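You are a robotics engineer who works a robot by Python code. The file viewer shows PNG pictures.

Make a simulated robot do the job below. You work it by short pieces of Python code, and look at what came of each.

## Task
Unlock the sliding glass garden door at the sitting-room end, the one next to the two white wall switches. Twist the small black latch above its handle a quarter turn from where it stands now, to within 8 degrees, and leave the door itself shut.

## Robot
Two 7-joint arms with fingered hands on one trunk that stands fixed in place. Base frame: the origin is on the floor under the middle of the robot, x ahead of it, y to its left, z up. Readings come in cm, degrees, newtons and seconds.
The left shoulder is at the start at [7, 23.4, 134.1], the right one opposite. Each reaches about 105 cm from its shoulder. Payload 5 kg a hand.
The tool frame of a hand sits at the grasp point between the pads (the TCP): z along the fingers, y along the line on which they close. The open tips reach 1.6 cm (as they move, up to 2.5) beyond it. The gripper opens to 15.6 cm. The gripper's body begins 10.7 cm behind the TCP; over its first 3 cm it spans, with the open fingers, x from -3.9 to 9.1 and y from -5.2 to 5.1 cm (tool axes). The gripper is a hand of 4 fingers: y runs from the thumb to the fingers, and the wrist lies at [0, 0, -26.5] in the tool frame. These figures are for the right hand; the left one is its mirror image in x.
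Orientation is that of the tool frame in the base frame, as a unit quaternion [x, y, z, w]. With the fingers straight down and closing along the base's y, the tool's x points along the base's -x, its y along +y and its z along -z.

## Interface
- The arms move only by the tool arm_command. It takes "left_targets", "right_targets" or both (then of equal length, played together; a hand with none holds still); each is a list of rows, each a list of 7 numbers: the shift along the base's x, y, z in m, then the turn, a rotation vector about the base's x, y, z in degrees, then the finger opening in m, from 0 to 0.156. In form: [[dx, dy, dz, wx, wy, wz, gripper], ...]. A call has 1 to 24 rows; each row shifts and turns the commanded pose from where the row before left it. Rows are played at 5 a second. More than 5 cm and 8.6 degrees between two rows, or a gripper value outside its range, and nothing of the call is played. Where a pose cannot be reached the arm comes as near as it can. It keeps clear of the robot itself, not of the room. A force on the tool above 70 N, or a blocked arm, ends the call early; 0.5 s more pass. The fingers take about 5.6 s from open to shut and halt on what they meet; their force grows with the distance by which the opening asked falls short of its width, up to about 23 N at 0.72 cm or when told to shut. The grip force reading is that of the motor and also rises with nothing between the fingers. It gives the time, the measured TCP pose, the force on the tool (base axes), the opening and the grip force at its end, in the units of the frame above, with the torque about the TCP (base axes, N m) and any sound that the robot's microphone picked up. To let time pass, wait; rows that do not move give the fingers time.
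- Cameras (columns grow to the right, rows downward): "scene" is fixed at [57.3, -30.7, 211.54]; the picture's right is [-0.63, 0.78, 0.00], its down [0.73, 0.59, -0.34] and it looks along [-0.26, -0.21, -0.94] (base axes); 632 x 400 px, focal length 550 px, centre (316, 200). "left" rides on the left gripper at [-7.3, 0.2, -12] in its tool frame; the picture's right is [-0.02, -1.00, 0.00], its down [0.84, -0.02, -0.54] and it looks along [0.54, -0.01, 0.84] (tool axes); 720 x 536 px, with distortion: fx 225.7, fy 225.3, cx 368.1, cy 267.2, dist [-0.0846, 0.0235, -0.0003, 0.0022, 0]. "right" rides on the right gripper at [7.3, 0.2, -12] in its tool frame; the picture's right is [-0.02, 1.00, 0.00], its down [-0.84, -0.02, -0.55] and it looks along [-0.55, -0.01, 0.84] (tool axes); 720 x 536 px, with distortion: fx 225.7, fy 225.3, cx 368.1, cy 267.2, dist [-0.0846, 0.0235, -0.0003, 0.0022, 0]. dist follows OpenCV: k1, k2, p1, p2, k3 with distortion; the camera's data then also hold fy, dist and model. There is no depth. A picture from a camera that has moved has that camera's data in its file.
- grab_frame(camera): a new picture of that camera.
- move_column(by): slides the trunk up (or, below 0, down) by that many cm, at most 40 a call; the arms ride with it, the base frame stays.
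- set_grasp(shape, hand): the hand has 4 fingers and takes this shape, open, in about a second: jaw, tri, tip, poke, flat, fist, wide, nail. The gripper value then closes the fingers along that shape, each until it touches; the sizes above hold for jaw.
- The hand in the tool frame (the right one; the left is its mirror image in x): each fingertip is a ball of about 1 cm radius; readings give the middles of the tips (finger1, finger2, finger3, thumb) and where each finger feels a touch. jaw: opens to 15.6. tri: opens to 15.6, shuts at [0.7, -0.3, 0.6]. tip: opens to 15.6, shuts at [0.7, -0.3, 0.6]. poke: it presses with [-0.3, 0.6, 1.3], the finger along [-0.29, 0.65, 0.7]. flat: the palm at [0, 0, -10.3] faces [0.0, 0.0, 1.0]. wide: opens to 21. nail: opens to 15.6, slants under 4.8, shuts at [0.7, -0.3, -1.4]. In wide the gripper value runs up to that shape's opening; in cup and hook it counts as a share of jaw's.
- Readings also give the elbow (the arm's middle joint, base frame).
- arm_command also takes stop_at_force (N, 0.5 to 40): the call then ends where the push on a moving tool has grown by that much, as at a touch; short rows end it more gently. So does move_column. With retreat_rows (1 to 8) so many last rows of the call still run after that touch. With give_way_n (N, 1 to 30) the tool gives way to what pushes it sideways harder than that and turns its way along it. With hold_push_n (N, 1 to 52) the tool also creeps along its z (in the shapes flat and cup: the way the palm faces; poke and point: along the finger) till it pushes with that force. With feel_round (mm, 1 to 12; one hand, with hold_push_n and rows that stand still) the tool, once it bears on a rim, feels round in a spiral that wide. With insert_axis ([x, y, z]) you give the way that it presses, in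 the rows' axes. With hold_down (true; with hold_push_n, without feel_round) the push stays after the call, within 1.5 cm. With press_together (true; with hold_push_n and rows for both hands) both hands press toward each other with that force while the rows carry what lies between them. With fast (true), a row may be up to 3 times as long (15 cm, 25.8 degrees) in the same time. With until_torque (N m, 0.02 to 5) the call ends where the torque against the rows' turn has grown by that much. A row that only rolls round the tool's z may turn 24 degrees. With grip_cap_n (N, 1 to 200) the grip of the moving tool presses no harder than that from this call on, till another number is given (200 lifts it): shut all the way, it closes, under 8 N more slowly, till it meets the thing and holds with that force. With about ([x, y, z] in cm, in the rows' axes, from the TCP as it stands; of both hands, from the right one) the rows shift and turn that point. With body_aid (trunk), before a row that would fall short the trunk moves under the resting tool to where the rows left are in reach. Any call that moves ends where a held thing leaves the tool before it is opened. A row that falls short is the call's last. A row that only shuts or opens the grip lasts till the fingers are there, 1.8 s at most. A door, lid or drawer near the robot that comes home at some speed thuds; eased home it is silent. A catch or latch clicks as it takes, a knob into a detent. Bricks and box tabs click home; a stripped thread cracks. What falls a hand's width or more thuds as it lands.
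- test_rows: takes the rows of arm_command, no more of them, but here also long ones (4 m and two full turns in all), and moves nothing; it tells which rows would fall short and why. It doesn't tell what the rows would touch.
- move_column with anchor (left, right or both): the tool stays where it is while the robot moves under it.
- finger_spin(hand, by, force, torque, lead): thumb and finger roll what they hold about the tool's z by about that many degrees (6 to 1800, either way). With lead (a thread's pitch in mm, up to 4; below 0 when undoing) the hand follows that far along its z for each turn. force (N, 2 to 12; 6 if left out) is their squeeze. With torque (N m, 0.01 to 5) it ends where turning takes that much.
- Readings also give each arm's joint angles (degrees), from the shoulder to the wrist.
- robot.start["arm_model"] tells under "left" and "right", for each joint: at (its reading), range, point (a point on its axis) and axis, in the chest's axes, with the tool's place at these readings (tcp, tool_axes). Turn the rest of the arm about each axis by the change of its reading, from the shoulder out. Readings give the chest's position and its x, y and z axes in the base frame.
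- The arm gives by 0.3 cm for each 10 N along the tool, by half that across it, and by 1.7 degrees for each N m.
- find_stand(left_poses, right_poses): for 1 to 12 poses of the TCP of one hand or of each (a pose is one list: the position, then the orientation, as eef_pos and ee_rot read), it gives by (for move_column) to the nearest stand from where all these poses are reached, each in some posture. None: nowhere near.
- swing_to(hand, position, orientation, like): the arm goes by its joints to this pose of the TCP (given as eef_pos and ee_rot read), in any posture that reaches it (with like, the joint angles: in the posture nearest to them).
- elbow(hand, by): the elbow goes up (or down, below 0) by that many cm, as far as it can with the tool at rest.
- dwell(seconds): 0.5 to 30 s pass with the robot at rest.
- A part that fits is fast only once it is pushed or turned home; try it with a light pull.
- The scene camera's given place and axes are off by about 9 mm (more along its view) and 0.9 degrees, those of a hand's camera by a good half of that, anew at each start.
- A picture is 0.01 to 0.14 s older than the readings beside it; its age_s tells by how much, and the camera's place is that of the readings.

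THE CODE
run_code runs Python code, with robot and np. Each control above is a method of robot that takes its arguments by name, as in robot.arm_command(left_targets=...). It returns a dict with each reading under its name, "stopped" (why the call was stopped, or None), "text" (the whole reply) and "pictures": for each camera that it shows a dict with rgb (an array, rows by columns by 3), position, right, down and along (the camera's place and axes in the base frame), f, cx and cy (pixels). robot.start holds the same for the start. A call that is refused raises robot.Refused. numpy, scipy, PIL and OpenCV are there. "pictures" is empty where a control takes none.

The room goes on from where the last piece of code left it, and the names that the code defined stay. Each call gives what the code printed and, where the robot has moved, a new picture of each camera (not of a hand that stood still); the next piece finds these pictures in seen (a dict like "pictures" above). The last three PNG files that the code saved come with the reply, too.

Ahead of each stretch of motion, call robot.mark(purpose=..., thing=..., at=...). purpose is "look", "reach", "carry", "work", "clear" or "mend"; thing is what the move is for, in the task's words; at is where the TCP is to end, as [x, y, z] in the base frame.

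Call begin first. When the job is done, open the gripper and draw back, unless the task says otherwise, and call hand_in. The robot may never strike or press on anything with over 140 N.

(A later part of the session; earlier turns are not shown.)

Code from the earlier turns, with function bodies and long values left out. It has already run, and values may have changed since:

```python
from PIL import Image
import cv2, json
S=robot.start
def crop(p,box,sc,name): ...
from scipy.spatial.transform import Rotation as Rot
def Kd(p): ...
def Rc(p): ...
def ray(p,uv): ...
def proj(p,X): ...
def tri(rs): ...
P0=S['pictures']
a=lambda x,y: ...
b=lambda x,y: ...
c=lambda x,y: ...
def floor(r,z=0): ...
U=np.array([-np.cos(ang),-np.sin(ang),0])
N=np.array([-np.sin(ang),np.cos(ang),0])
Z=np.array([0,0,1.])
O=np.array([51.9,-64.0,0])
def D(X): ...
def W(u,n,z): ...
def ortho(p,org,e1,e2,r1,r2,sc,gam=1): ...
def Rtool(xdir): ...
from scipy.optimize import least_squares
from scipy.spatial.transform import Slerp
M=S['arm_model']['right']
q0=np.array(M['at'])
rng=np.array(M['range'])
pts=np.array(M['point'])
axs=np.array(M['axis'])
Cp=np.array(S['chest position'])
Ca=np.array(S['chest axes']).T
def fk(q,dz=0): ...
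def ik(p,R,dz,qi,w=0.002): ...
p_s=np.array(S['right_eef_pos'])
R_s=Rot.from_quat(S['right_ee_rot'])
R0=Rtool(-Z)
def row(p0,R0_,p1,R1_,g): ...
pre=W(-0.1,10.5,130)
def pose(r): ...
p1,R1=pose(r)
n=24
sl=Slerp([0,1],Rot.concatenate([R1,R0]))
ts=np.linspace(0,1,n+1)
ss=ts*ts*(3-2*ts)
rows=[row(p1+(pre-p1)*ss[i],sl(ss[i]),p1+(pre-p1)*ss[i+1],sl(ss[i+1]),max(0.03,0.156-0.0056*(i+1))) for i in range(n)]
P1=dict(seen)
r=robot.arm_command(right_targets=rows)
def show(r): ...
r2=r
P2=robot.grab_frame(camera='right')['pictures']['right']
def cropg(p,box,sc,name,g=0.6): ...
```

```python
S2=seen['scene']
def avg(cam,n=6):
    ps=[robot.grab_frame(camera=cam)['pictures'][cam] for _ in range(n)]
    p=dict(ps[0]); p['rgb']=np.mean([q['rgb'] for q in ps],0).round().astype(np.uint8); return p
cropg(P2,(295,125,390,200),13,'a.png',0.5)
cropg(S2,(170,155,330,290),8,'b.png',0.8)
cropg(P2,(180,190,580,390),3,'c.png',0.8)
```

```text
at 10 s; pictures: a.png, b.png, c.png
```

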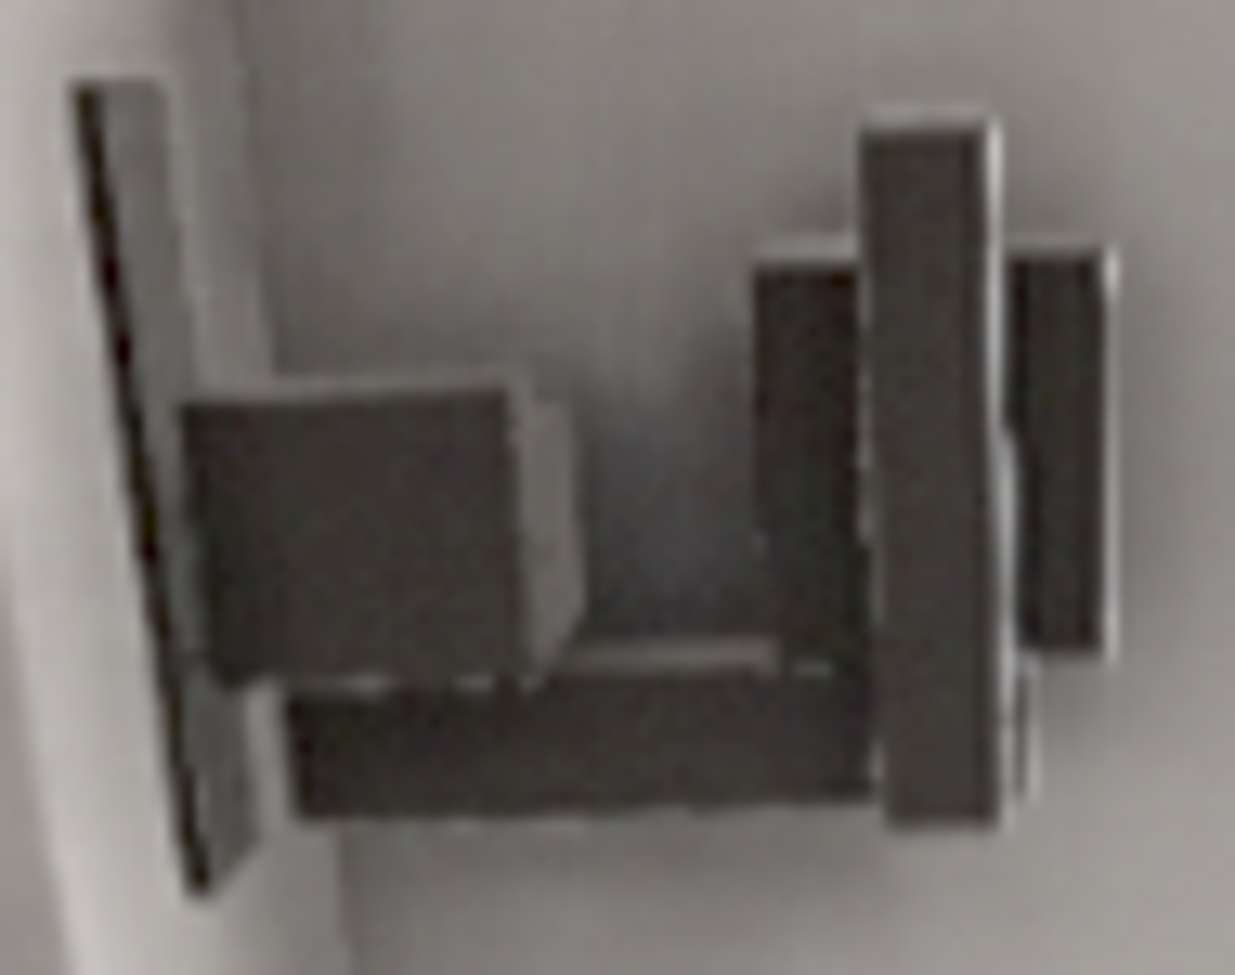

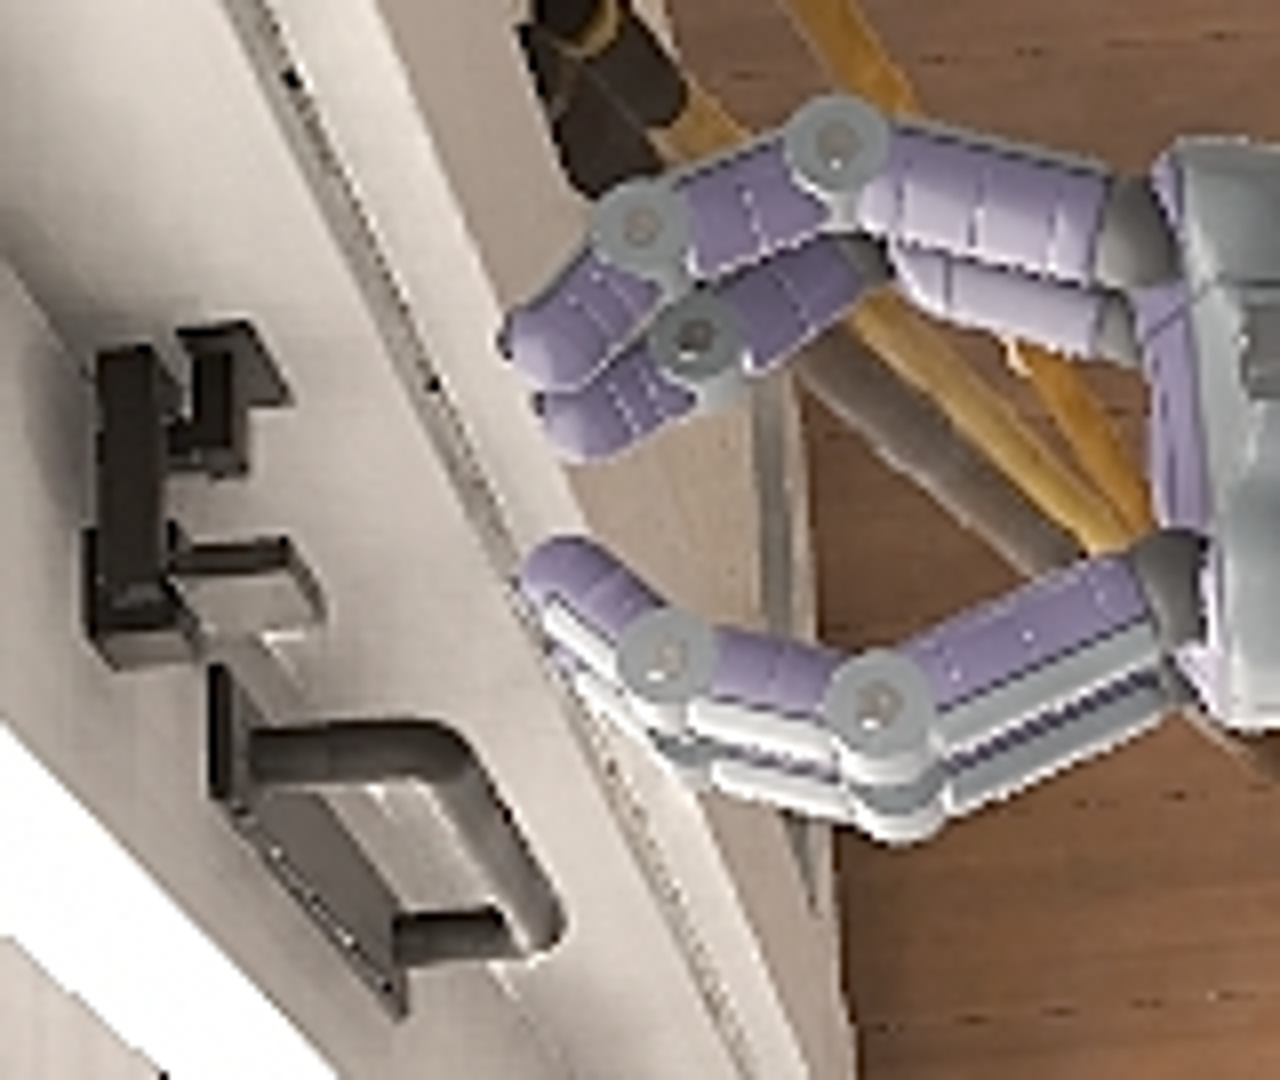

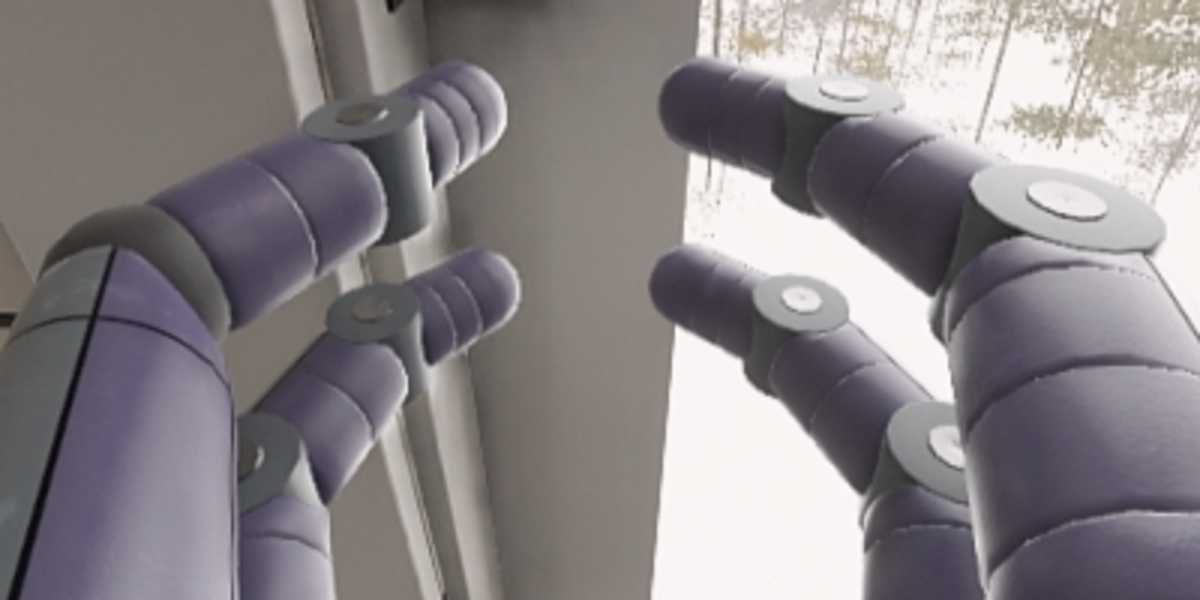

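```python
def px(org,sc): return lambda x,y:(org[0]+x/sc-.5,org[1]+y/sc-.5)
h2=px((295,125),13); h2f=px((180,190),3); s8=px((170,155),8); s16=px((170,185),16); h0=px((220,160),7); s7=px((150,170),7)
names=dict(uc=0,zc=127.9,tw=.4,th=2.2,tn=5.2,hw=1.3,hn=1.8,bn=2.2,bu=4.3,bz=129.9,kn=3.5,ku=2.2,kz0=127,kz1=129,pu=4.2,pn=4.2,pz0=125,pz1=130,Hw=1.6,Hz0=89,Hz1=114.7,Hn=.3,Hu=0,yaw=0,ru=-1,rn=18.5)
keys=list(names)
def corr(p,e):
    q=dict(p); R=Rc(p); R2=R@Rot.from_rotvec(np.radians(e[3:])).as_matrix()
    q['position']=p['position']+R@e[:3]; q['right'],q['down'],q['along']=R2.T; return q
obs=[(P2,'h',h2(860,122),'uc+tw,tn,zc-th'),(P2,'h',h2(990,120),'uc-tw,tn,zc-th'),(P2,'h',h2(884,828),'uc+tw,tn,zc+th'),(P2,'h',h2(1002,826),'uc-tw,tn,zc+th'),
(P2,'h',h2(752,260),'uc+hw,hn,zc-hw'),(P2,'h',h2(1108,250),'uc-hw,hn,zc-hw'),(P2,'h',h2(1104,655),'uc-hw,hn,zc+hw'),
(P2,'h',h2(298,822),'bu,bn,bz'),(P2,'h',h2(510,385),'ku,kn,kz0'),(P2,'h',h2(530,680),'ku,kn,kz1'),(P2,'h',h2(95,82),'pu,pn,pz0'),(P2,'h',h2(208,895),'pu,pn,pz1'),
(S2,'s',s16(580,600),'uc+tw,tn,zc+th'),(S2,'s',s16(583,665),'uc-tw,tn,zc+th'),(S2,'s',s16(652,785),'uc-tw,tn,zc-th'),(S2,'s',s16(305,210),'bu,bn,bz'),(S2,'s',s16(465,415),'ku,kn,kz1'),(S2,'s',s16(497,185),'pu,pn,pz1'),(S2,'s',s16(590,325),'pu,pn,pz0'),
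(P0['right'],'h',h0(455,510),'uc+tw,tn,zc-th'),(P0['right'],'h',h0(480,528),'uc-tw,tn,zc-th'),(P0['right'],'h',h0(360,575),'uc+hw,hn,zc-hw'),(P0['right'],'h',h0(440,632),'uc-hw,hn,zc-hw'),(P0['right'],'h',h0(318,505),'ku,kn,kz0'),(P0['right'],'h',h0(280,397),'pu,pn,pz0'),
(P0['right'],'h',h0(435,445),'Hu+Hw,Hn,Hz1'),(P0['right'],'h',h0(527,515),'Hu-Hw,Hn,Hz1'),(P0['right'],'h',h0(686,268),'Hu-Hw,Hn,Hz0'),
(S2,'s',s7(335,478),'Hu+Hw,Hn,Hz1'),(S2,'s',s7(337,595),'Hu-Hw,Hn,Hz1'),(S2,'s',s7(497,787),'Hu-Hw,Hn,Hz0'),
(S2,'s',(306.5,323),'ru,rn,0'),(P0['right'],'h',(363.5,137.5),'ru,rn,0'),(P1['right'],'h',(361.5,139),'ru,rn,0')]
p2,R2=pose(r2); tips2=p2+R2.apply(np.array(r2['right_fingertips']))
fo=[(P2,'h',h2f(706,104),tips2[0]),(P2,'h',h2f(690,284),tips2[1]),(P2,'h',h2f(480,287),tips2[2]),(P2,'h',h2f(460,107),tips2[3]),(S2,'s',s8(550,347),tips2[2]),(S2,'s',s8(585,420),tips2[3]),(S2,'s',s8(565,578),tips2[1])]
def res(x):
    e={'h':x[:6],'s':x[6:12]}; v=dict(zip(keys,x[12:])); out=[]
    Ry=Rot.from_rotvec([0,0,np.radians(v['yaw'])])
    for p,k,uv,ex in obs:
        X=O+Ry.apply(W(*eval(ex,{},v))-O); out+=list((proj(corr(p,e[k]),X)[0]-uv)/.6)
    for p,k,uv,X in fo: out+=list((proj(corr(p,e[k]),X)[0]-uv)/.8)
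    return np.r_[out,x[:3]/.3,x[3:6]/.35,x[6:9]/.7,x[9:12]/.6,v['yaw']/.4]
sol=least_squares(res,np.r_[np.zeros(12),list(names.values())],loss='soft_l1')
eh,es=sol.x[:6],sol.x[6:12]; V=dict(zip(keys,sol.x[12:]))
print(eh,es,{k:round(float(v),2) for k,v in V.items()}); print((sol.fun[:-13]*.6).reshape(-1,2).T)
# azimuth strips of vertical edges: columns = where the ray meets a reference line
ims=[ortho(corr(P2,eh),W(0,6,0),U,-Z,(-4,16),(-138,-120),40,0.7)]
ims.append(ortho(corr(P0['scene'],es),W(4.5,0,0),N,-Z,(-3,14),(-138,-120),40,1.5))
im=np.hstack(ims).copy()
for i in range(21): cv2.putText(im,str(i-4),(i*40,22),0,.5,(255,0,0)); cv2.line(im,(i*40,0),(i*40,30),(255,0,0))
for i in range(1,17): cv2.putText(im,str(i-3),(800+i*40,22),0,.5,(0,0,255)); cv2.line(im,(800+i*40,0),(800+i*40,30),(0,0,255))
Image.fromarray(im).save('a.png')
for nm,uv in [('f3 dip',s8(643,226)),('f3 pip',s8(838,143)),('f2 dip',s8(668,655)),('f2 pip',s8(877,702))]:
    print(nm,D(floor(ray(corr(S2,es),uv),133.4)))
for nm,uv in [('f3 mcp',s8(1130,232)),('f2 mcp',s8(1160,592))]:
    print(nm,D(floor(ray(corr(S2,es),uv),132.2)))
print(D(corr(P2,eh)['position']),D(corr(S2,es)['position']))
```

```text
[-0.35  0.1   0.35  0.35 -0.02  0.4 ] [-0.8   0.38 -0.43 -0.21 -0.1  -0.35] {'uc': 0.02, 'zc': 125.07, 'tw': 0.36, 'th': 1.96, 'tn': 3.71, 'hw': 1.15, 'hn': 1.28, 'bn': 1.1, 'bu': 4.64, 'bz': 127.39, 'kn': 2.47, 'ku': 2.67, 'kz0': 124.48, 'kz1': 126.26, 'pu': 4.82, 'pn': 3.09, 'pz0': 122.69, 'pz1': 127.39, 'Hw': 1.57, 'Hz0': 88.51, 'Hz1': 114.2, 'Hn': -0.22, 'Hu': 0.16, 'yaw': -0.03, 'ru': -1.25, 'rn': 17.98}
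[[-0.11 -0.13  0.26  0.17 -0.04 -0.03  0.44 -0.13 -0.4   0.21 -0.2   0.33
  -0.11 -0.17 -0.08 -0.04  0.05  0.11 -0.29 -0.12  0.09 -0.35  0.27 -0.02
  -0.03  0.11 -0.03  0.38 -0.17 -0.07  0.06  0.21 -0.69  0.21  0.22 -0.76
  -0.12 -0.03  0.55  0.15  0.09]
 [ 0.21 -0.03  0.16 -0.01  0.26 -0.04 -2.7   0.06  0.01  0.03  0.09 -0.08
  -0.11  0.12 -0.54  0.27  0.29 -0.26  0.42 -0.34 -0.08 -0.39  0.12  0.09
  -0.33 -0.07 -0.17  0.36 -0.04 -0.22  0.05 -0.03 -0.02  0.21  0.44 -0.49
   0.45 -0.03 -0.37  0.13  0.24]]
f3 dip [  3.91  11.77 133.4 ]
f3 pip [  5.27  15.61 133.4 ]
f2 dip [ -4.66  11.77 133.4 ]
f2 pip [ -5.92  15.55 133.4 ]
f3 mcp [  3.37  21.08 132.2 ]
f2 mcp [ -3.95  20.98 132.2 ]
[ -0.08  22.41 122.82] [-27.78  18.88 211.81]
at 10 s; pictures: a.png
```

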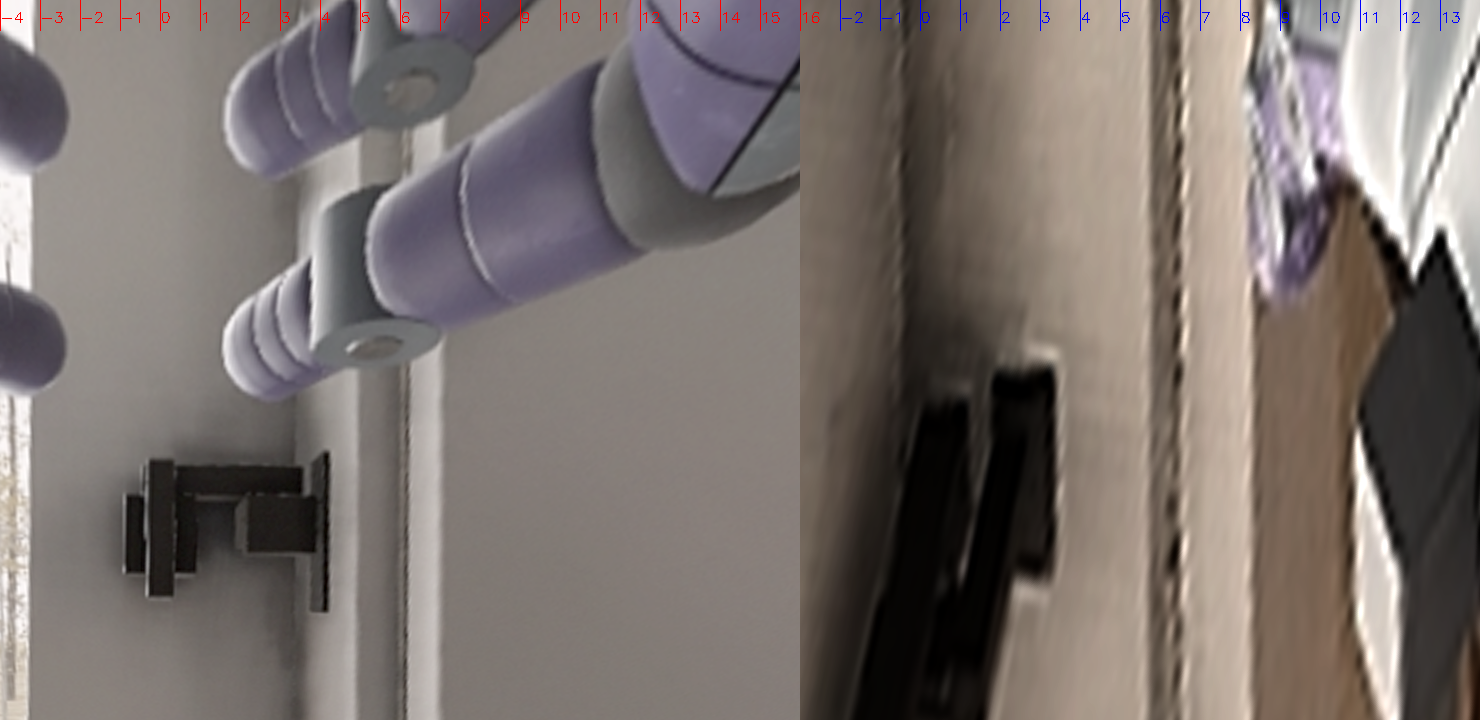

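```python
tl=np.radians(13)
zt=-N*np.cos(tl)+U*np.sin(tl); Rg=Rot.from_matrix(np.array([-Z,np.cross(zt,-Z),zt]).T)
pin=np.array([2.22,0.05,0.6])
c0=D(p2+R2.apply(pin)); c1=np.array([0.02,2.9,126.1])
sm=lambda t:np.clip(t,0,1)**2*(3-2*np.clip(t,0,1))
sl=Slerp([0,1],Rot.concatenate([R2,Rg])); n=16; ps=[]
for t in np.linspace(0,1,n+1):
    s=sm(t/.55); c_=c0+(c1-c0)*np.array([s,.5*t+.5*sm(t),s]); R=sl(s); ps.append((W(*c_)-R.apply(pin),R))
rows=[row(*ps[i],*ps[i+1],0.018) for i in range(n)]
AX=W(0.02,2.9,125.1)
def turned(p,R,deg):
    T=Rot.from_rotvec(N*np.radians(deg)); return AX+T.apply(p-AX),T*R
tt=[turned(*ps[-1],d) for d in np.linspace(0,105,8)]
t=robot.test_rows(right_targets=rows+[row(*tt[i],*tt[i+1],0.018) for i in range(7)])['text']; print(t)
if t.startswith('every row'):
    robot.mark(purpose='reach',thing='small black latch above the door handle',at=[float(v) for v in ps[-1][0]])
    r=robot.arm_command(right_targets=rows,stop_at_force=5); show(r); r3=r
    P3=robot.grab_frame(camera='right')['pictures']['right']; S3=robot.grab_frame(camera='scene')['pictures']['scene']
    cropg(P3,(260,140,480,320),5,'a.png',0.6); cropg(S3,(165,175,275,275),10,'b.png',0.8)
```

```text
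every row is in reach
right fingertips at the last pose, as now bent (base frame): [[50.5, -62.1, 122.6], [53.5, -59.0, 121.4], [53.6, -57.4, 125.9], [50.6, -60.4, 127.1]]
stopped: None
time_s: 13.6
right_eef_pos: [49.69, -61.22, 128.21]
right_ee_rot: [0.339, 0.619, -0.344, 0.619]
right_contact_force: [0.1, -0.3, -0.7]
right_wrist_torque: [0.02, -0.01, -0.03]
right_opening: 1.64
right_finger_force: 0.1
right_shape: jaw
right_fingertips: [[2.14, 1.83, 0.59], [-2.26, 1.78, 0.64], [-2.25, -1.81, 0.59], [2.18, -1.8, 0.54]]
right_joint angles: [42.3, 115.6, -7.3, 125.5, -141.4, 87.6, 161.7]
right_elbow: [-0.51, -55.45, 119.9]
right joints allow a turn about the tool's z of: [20.0, -350.0]
trunk travel left (down, up): [-45.6, 48.4]
chest position: [-1.28, -2.02, 107.51]
chest axes: [[0.9999, -0.0002, 0.0116], [0.0, 0.9998, 0.0192], [-0.0116, -0.0192, 0.9997]]
door frame [ -0.4    3.53 128.21] rot from R0 (u,n,z) [  0.16   0.38 -12.77]
tips [[ -2.04   2.54 126.06]
 [ -2.01   2.52 130.46]
 [  1.48   3.36 130.47]
 [  1.49   3.4  126.04]]
at 14 s; pictures: scene, right, a.png, b.png
```

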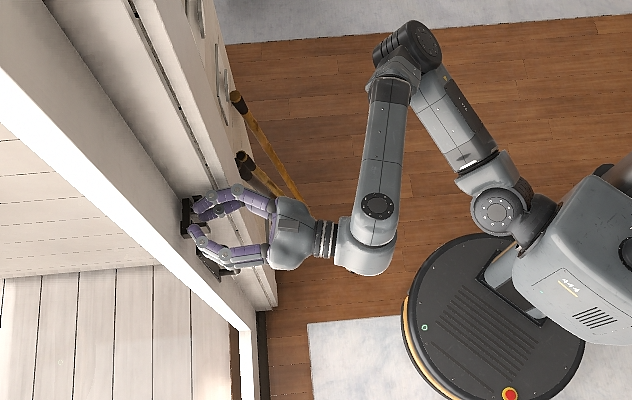

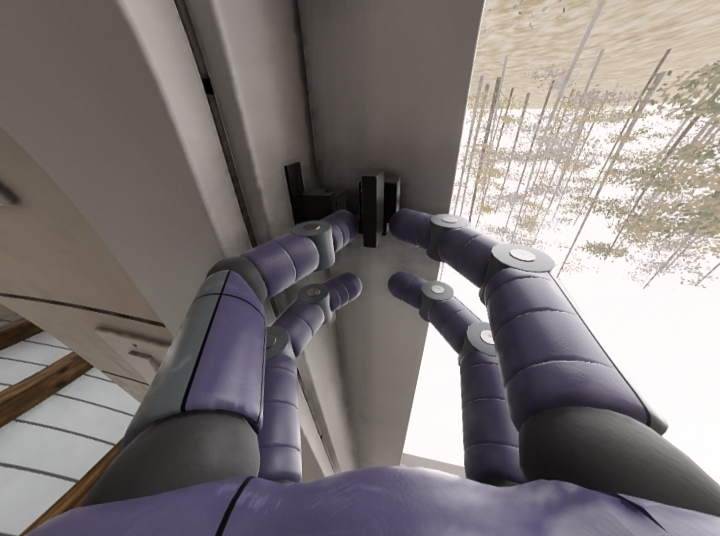

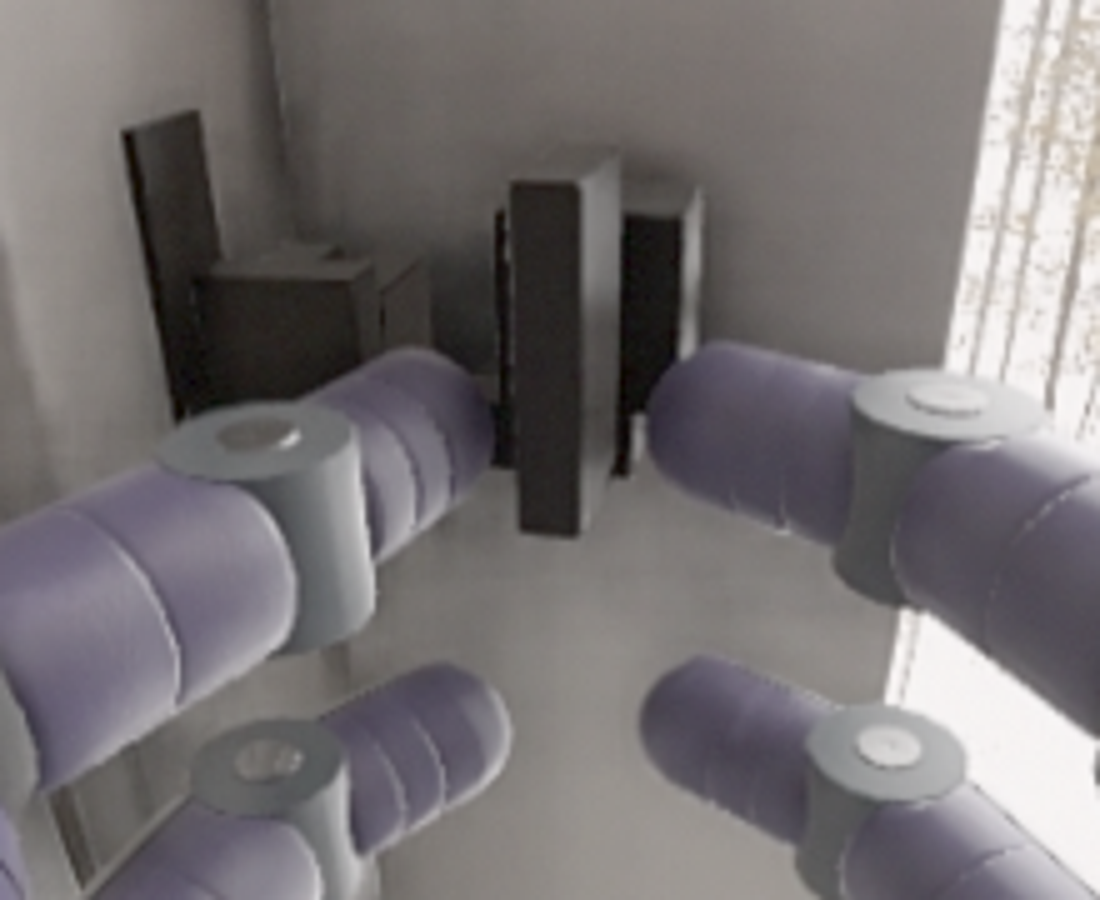

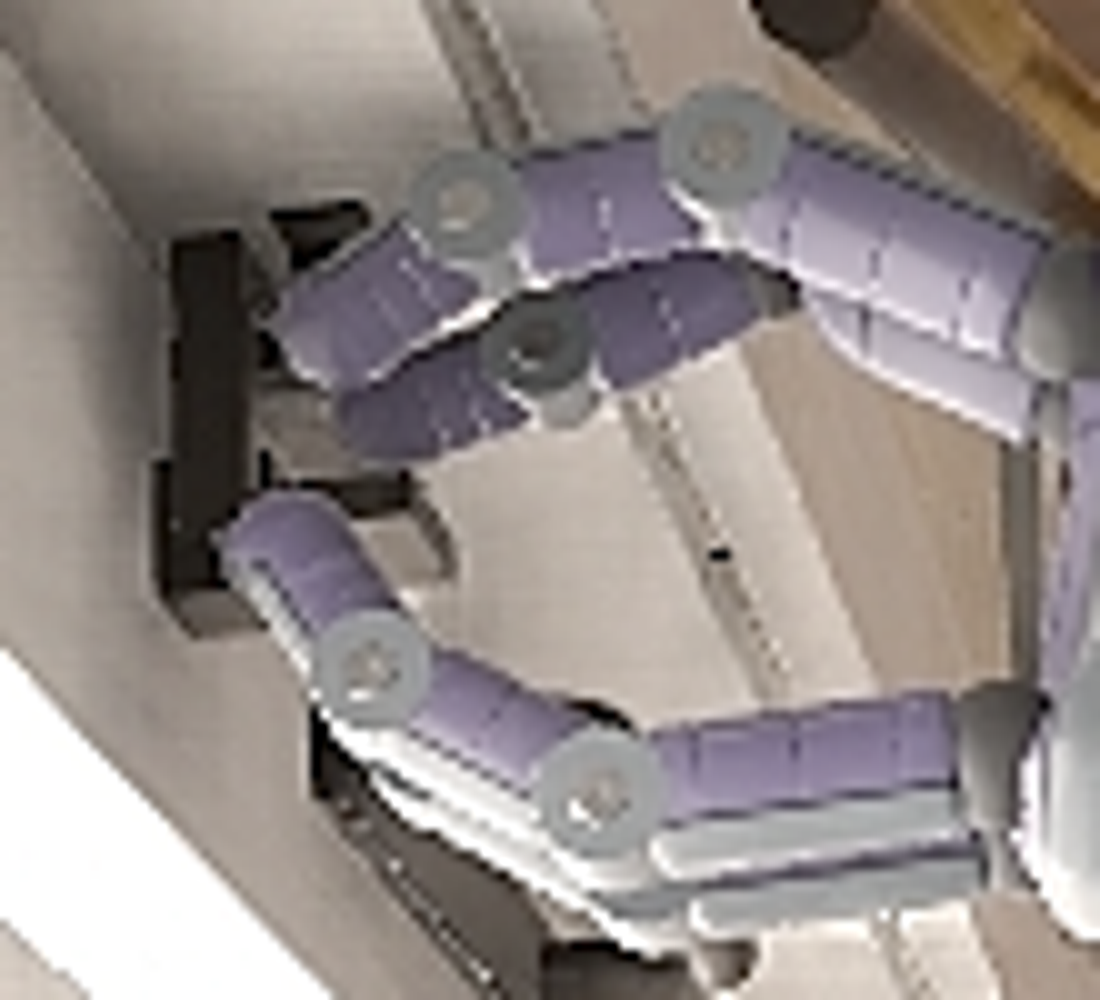

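```python
h3=px((260,140),5)
obs=[o for o in obs if o[3]!='uc-hw,hn,zc+hw']+[(P3,'h',h3(510,181),'uc+tw,tn,zc-th'),(P3,'h',h3(581,181),'uc-tw,tn,zc-th'),(P3,'h',h3(519,533),'uc+tw,tn,zc+th'),(P3,'h',h3(581,537),'uc-tw,tn,zc+th'),(P3,'h',h3(683,217),'uc-hw,hn,zc-hw'),(P3,'h',h3(493,211),'uc+hw,hn,zc-hw'),(P3,'h',h3(353,280),'ku,kn,kz0'),(P3,'h',h3(133,129),'pu,pn,pz0')]
sol=least_squares(res,sol.x,loss='soft_l1')
eh,es=sol.x[:6],sol.x[6:12]; V=dict(zip(keys,sol.x[12:]))
print(eh,es,{k:round(float(v),2) for k,v in V.items()}); print((sol.fun[:-13]*.6).reshape(-1,2).T)
```

```text
[-0.37 -0.06  0.42 -0.21  0.01  0.86] [-0.62 -0.24 -0.33 -0.66 -0.21 -0.28] {'uc': -0.06, 'zc': 125.16, 'tw': 0.36, 'th': 1.94, 'tn': 3.72, 'hw': 1.12, 'hn': 1.38, 'bn': 1.12, 'bu': 4.56, 'bz': 127.44, 'kn': 2.49, 'ku': 2.56, 'kz0': 124.59, 'kz1': 126.32, 'pu': 4.68, 'pn': 3.09, 'pz0': 122.79, 'pz1': 127.43, 'Hw': 1.6, 'Hz0': 88.79, 'Hz1': 114.3, 'Hn': -0.26, 'Hu': -0.06, 'yaw': -0.03, 'ru': -2.41, 'rn': 17.52}
[[ 0.23  0.15  0.88  0.72  0.37 -0.05 -0.1   0.1   0.8   0.25  1.16 -0.08
  -0.13 -0.02 -0.03  0.09  0.08 -0.32 -0.38 -0.17 -0.2   0.28 -0.19 -0.35
  -0.    0.28  0.01 -0.27 -0.12  0.24  0.09 -1.    0.1  -0.96 -0.57  0.39
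   0.33 -0.19  0.12 -1.17 -1.46  0.37 -0.43  0.05 -0.29  0.47  0.13  0.04]
 [ 0.76  0.44  0.26  0.03  0.66  0.18  0.05  0.48  0.01  0.71 -0.07 -0.09
   0.09 -0.82  0.2   0.4   0.02  0.37 -0.38 -0.18 -0.49 -0.27  0.34 -0.03
   0.04  0.04 -0.21 -0.02  0.22 -0.6   0.29 -0.53  0.17 -0.32 -0.17 -0.1
   0.03 -0.8  -0.3  -0.36 -0.34  0.3  -0.65  0.73  0.33 -0.56 -0.2   0.12]]
at 14 s; pictures: none, as the robot has not moved
```

```python
p3,R3=pose(r3); d=0.18*U-0.12*N+0.08*Z
robot.mark(purpose='reach',thing='small black latch above the door handle',at=[float(v) for v in p3+d])
r=robot.arm_command(right_targets=[[*(d/200),0,0,0,0.012],[*(d/200),0,0,0,0.006],[0,0,0,0,0,0,0],[0,0,0,0,0,0,0],[0,0,0,0,0,0,0]],grip_cap_n=16); show(r); r4=r
P4=robot.grab_frame(camera='right')['pictures']['right']
cropg(P4,(260,140,480,320),5,'a.png',0.6)
```

```text
stopped: None
time_s: 15.4
right_eef_pos: [49.56, -61.72, 128.24]
right_ee_rot: [0.338, 0.619, -0.343, 0.62]
right_contact_force: [-1.0, -1.3, 0.1]
right_mean force: [-0.18, -1.1, 0.34]
right_wrist_torque: [-0.05, -0.03, 0.04]
right_opening: 0.2
right_finger_force: 16.0
right_shape: jaw
right_fingertips: [[2.18, 1.22, 0.53], [-2.23, 0.56, 0.59], [-2.24, -0.64, 0.49], [2.12, -0.8, 0.57]]
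right_touch: [[2.25, 0.71, 0.71], -, -, [2.2, -0.14, 0.35]]
right_joint angles: [43.1, 116.0, -8.2, 125.3, -141.2, 86.9, 161.6]
right_elbow: [-1.11, -54.93, 120.03]
right joints allow a turn about the tool's z of: [20.0, -350.0]
trunk travel left (down, up): [-45.6, 48.4]
chest position: [-1.3, -2.03, 107.51]
chest axes: [[0.9999, -0.0003, 0.0118], [0.0001, 0.9998, 0.0194], [-0.0118, -0.0194, 0.9997]]
door frame [  0.04   3.27 128.24] rot from R0 (u,n,z) [  0.23   0.34 -12.59]
tips [[ -1.02   2.48 126.06]
 [ -0.39   2.58 130.47]
 [  0.76   2.94 130.49]
 [  0.96   2.88 126.13]]
at 15 s; pictures: scene, right, a.png
```

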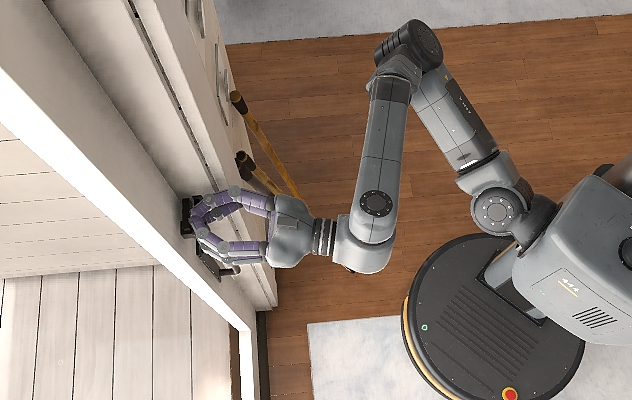

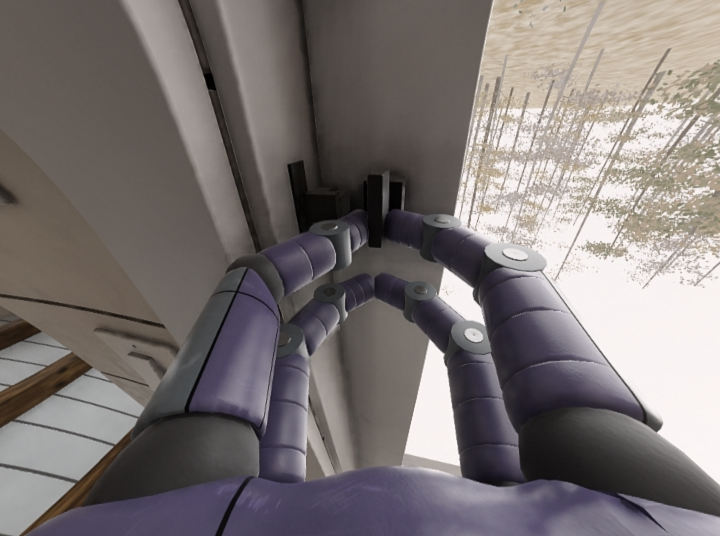

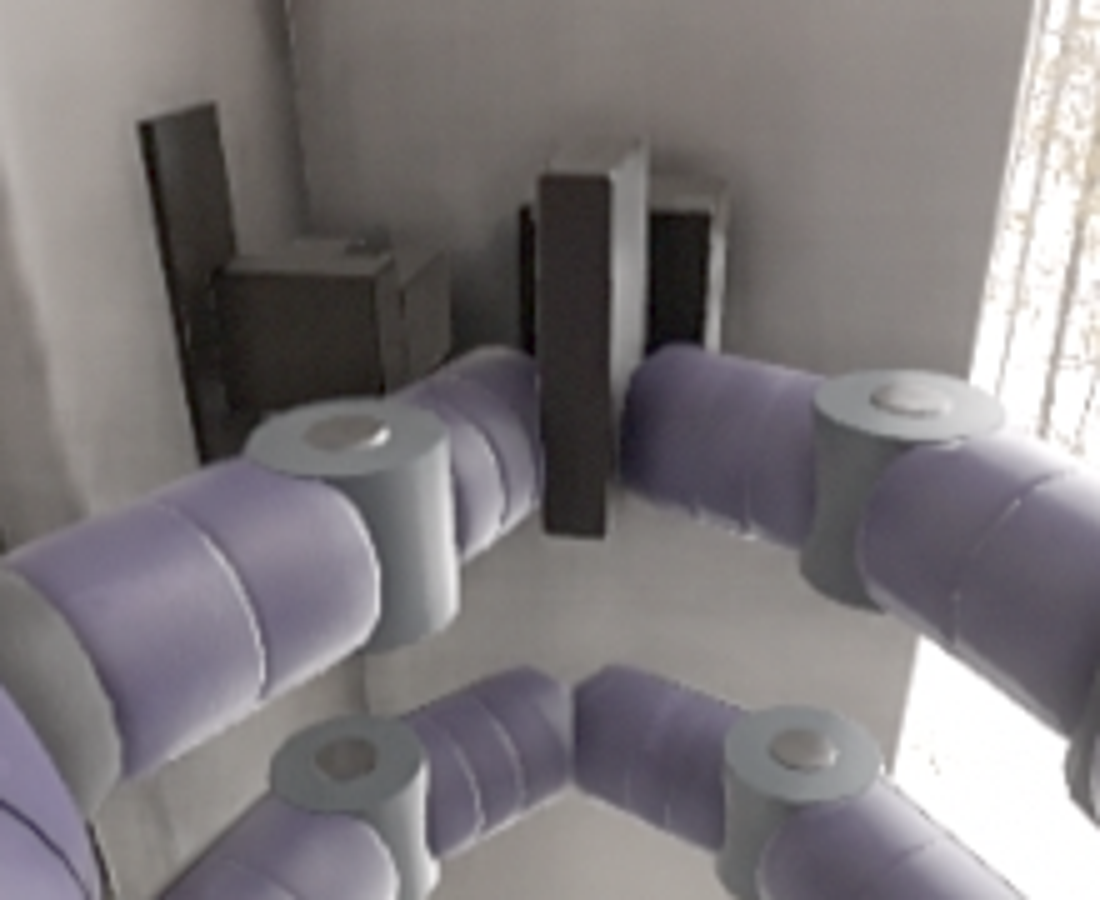

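```python
AX=W(-0.03,2.7,125.16)
p4,R4=pose(r4)
robot.mark(purpose='work',thing='small black latch above the door handle',at=[float(v) for v in turned(p4,R4,90)[0]])
r=robot.arm_command(right_targets=[[0,0,0,*(N*a_),0] for a_ in (3,5,6,6,6,6,4)],about=list(AX-p4),until_torque=0.5); show(r); r5=r
def look(name='a.png'):
    P=robot.grab_frame(camera='right')['pictures']['right']
    Image.fromarray(ortho(corr(P,eh),W(0,3.72,125.16),U,-Z,(-7,7),(-7,7),70,0.6)).save(name); return P
P5=look()
```

```text
stopped: None
time_s: 17.2
right_eef_pos: [50.83, -60.36, 127.85]
right_ee_rot: [0.113, 0.647, -0.536, 0.53]
right_contact_force: [1.5, -0.7, 2.4]
right_wrist_torque: [-0.02, -0.04, 0.07]
right_opening: 0.19
right_finger_force: 16.2
right_shape: jaw
right_fingertips: [[2.18, 1.22, 0.53], [-2.23, 0.56, 0.59], [-2.24, -0.64, 0.49], [2.3, -0.87, 0.64]]
right_touch: [[2.34, 0.69, 0.74], -, -, [2.16, -0.19, 0.37]]
right_joint angles: [36.1, 126.7, -9.1, 128.9, -145.0, 80.2, 140.8]
right_elbow: [-2.3, -51.8, 125.34]
right joints allow a turn about the tool's z of: [50.0, -320.0]
trunk travel left (down, up): [-45.6, 48.4]
chest position: [-1.29, -1.98, 107.48]
chest axes: [[0.9999, -0.0001, 0.0117], [-0.0002, 0.9998, 0.0189], [-0.0117, -0.0189, 0.9998]]
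door frame [ -1.82   3.33 127.85] rot from R0 (u,n,z) [  4.44  35.97 -12.32]
tips [[ -1.4    2.53 125.46]
 [ -3.47   2.65 129.41]
 [ -2.55   3.01 130.09]
 [  0.34   2.88 126.58]]
at 17 s; pictures: scene, right, a.png
```

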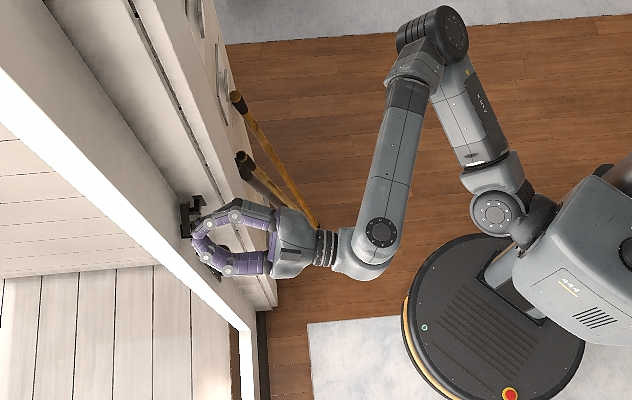

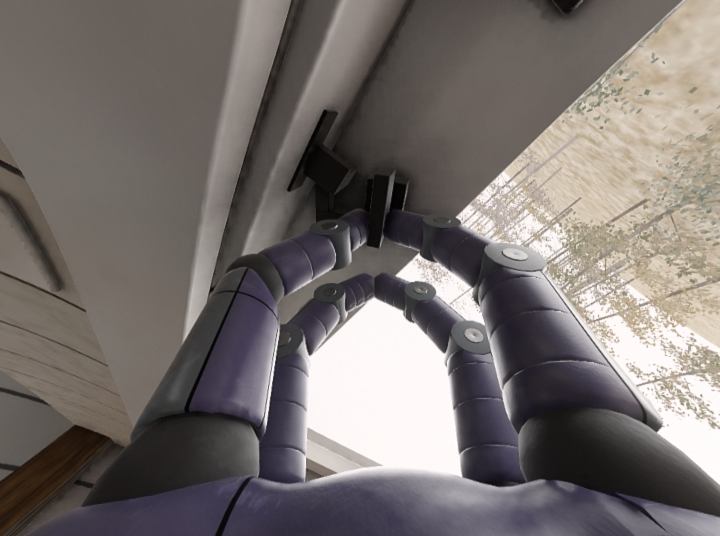

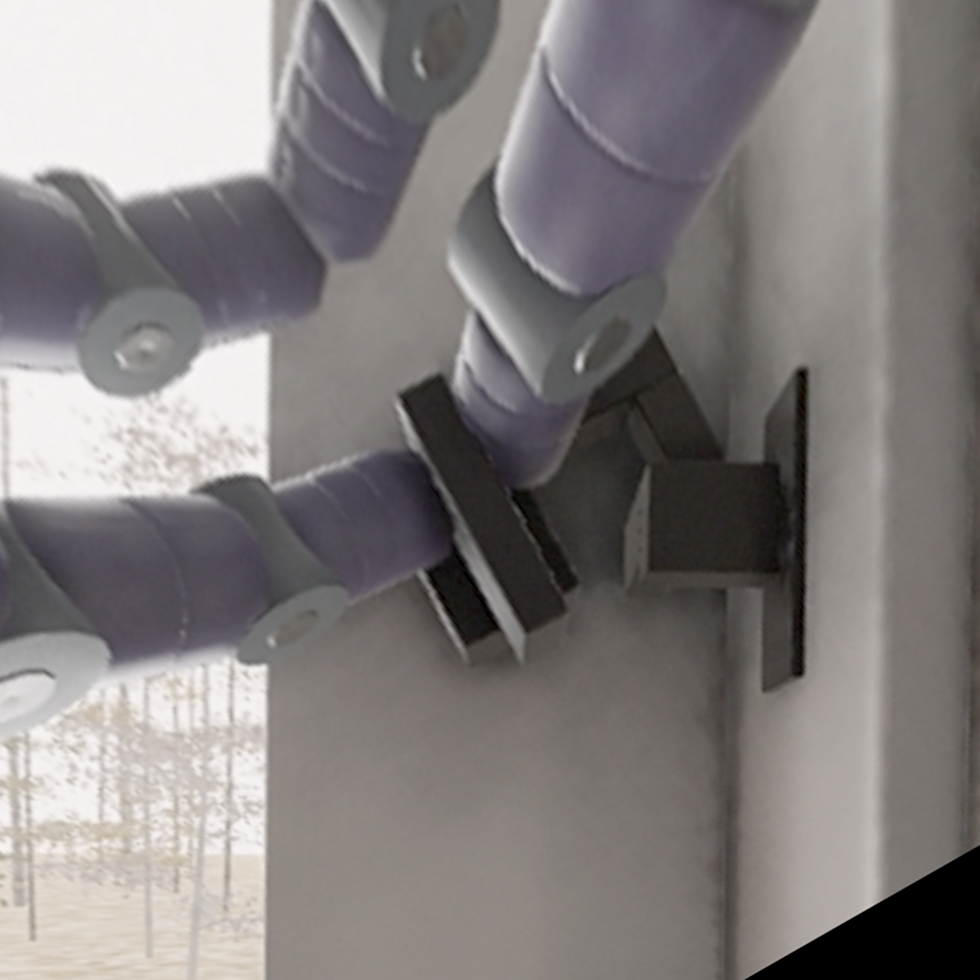

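```python
AX=W(-0.07,2.7,125.05)
p5,R5=pose(r5)
r=robot.arm_command(right_targets=[[0,0,0,*(N*a_),0] for a_ in (3,5,6,6,6,6,6,6,6,5,3)],about=list(AX-p5),until_torque=0.4); show(r); r6=r
P6=look()
Image.fromarray(ortho(corr(P3,eh),W(0,3.72,125.16),U,-Z,(-7,7),(-7,7),70,0.6)).save('b.png')
```

```text
stopped: None
time_s: 19.8
right_eef_pos: [51.83, -59.28, 125.01]
right_ee_rot: [0.266, -0.564, 0.73, -0.282]
right_contact_force: [0.7, 0.3, -0.3]
right_wrist_torque: [0.06, 0.04, 0.05]
right_opening: 0.12
right_finger_force: 15.7
right_shape: jaw
right_fingertips: [[2.18, 1.22, 0.53], [-2.23, 0.56, 0.59], [-2.24, -0.64, 0.49], [2.23, -0.82, 0.62]]
right_touch: [[2.3, 0.73, 0.71], -, -, [2.05, -0.19, 0.53]]
right_joint angles: [42.3, 132.6, -21.6, 135.9, -155.3, 65.9, 94.7]
right_elbow: [-6.04, -50.15, 126.09]
right joints allow a turn about the tool's z of: [100.0, -280.0]
trunk travel left (down, up): [-45.6, 48.4]
chest position: [-1.28, -2.09, 107.49]
chest axes: [[0.9999, -0.0002, 0.0116], [0.0, 0.9998, 0.0193], [-0.0116, -0.0193, 0.9997]]
door frame [ -3.29   3.39 125.01] rot from R0 (u,n,z) [10.97 93.53 -9.55]
tips [[ -1.04   2.58 124.1 ]
 [ -5.49   2.7  124.44]
 [ -5.58   3.07 125.58]
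 [ -1.13   2.95 126.1 ]]
at 20 s; pictures: scene, right, a.png, b.png
```

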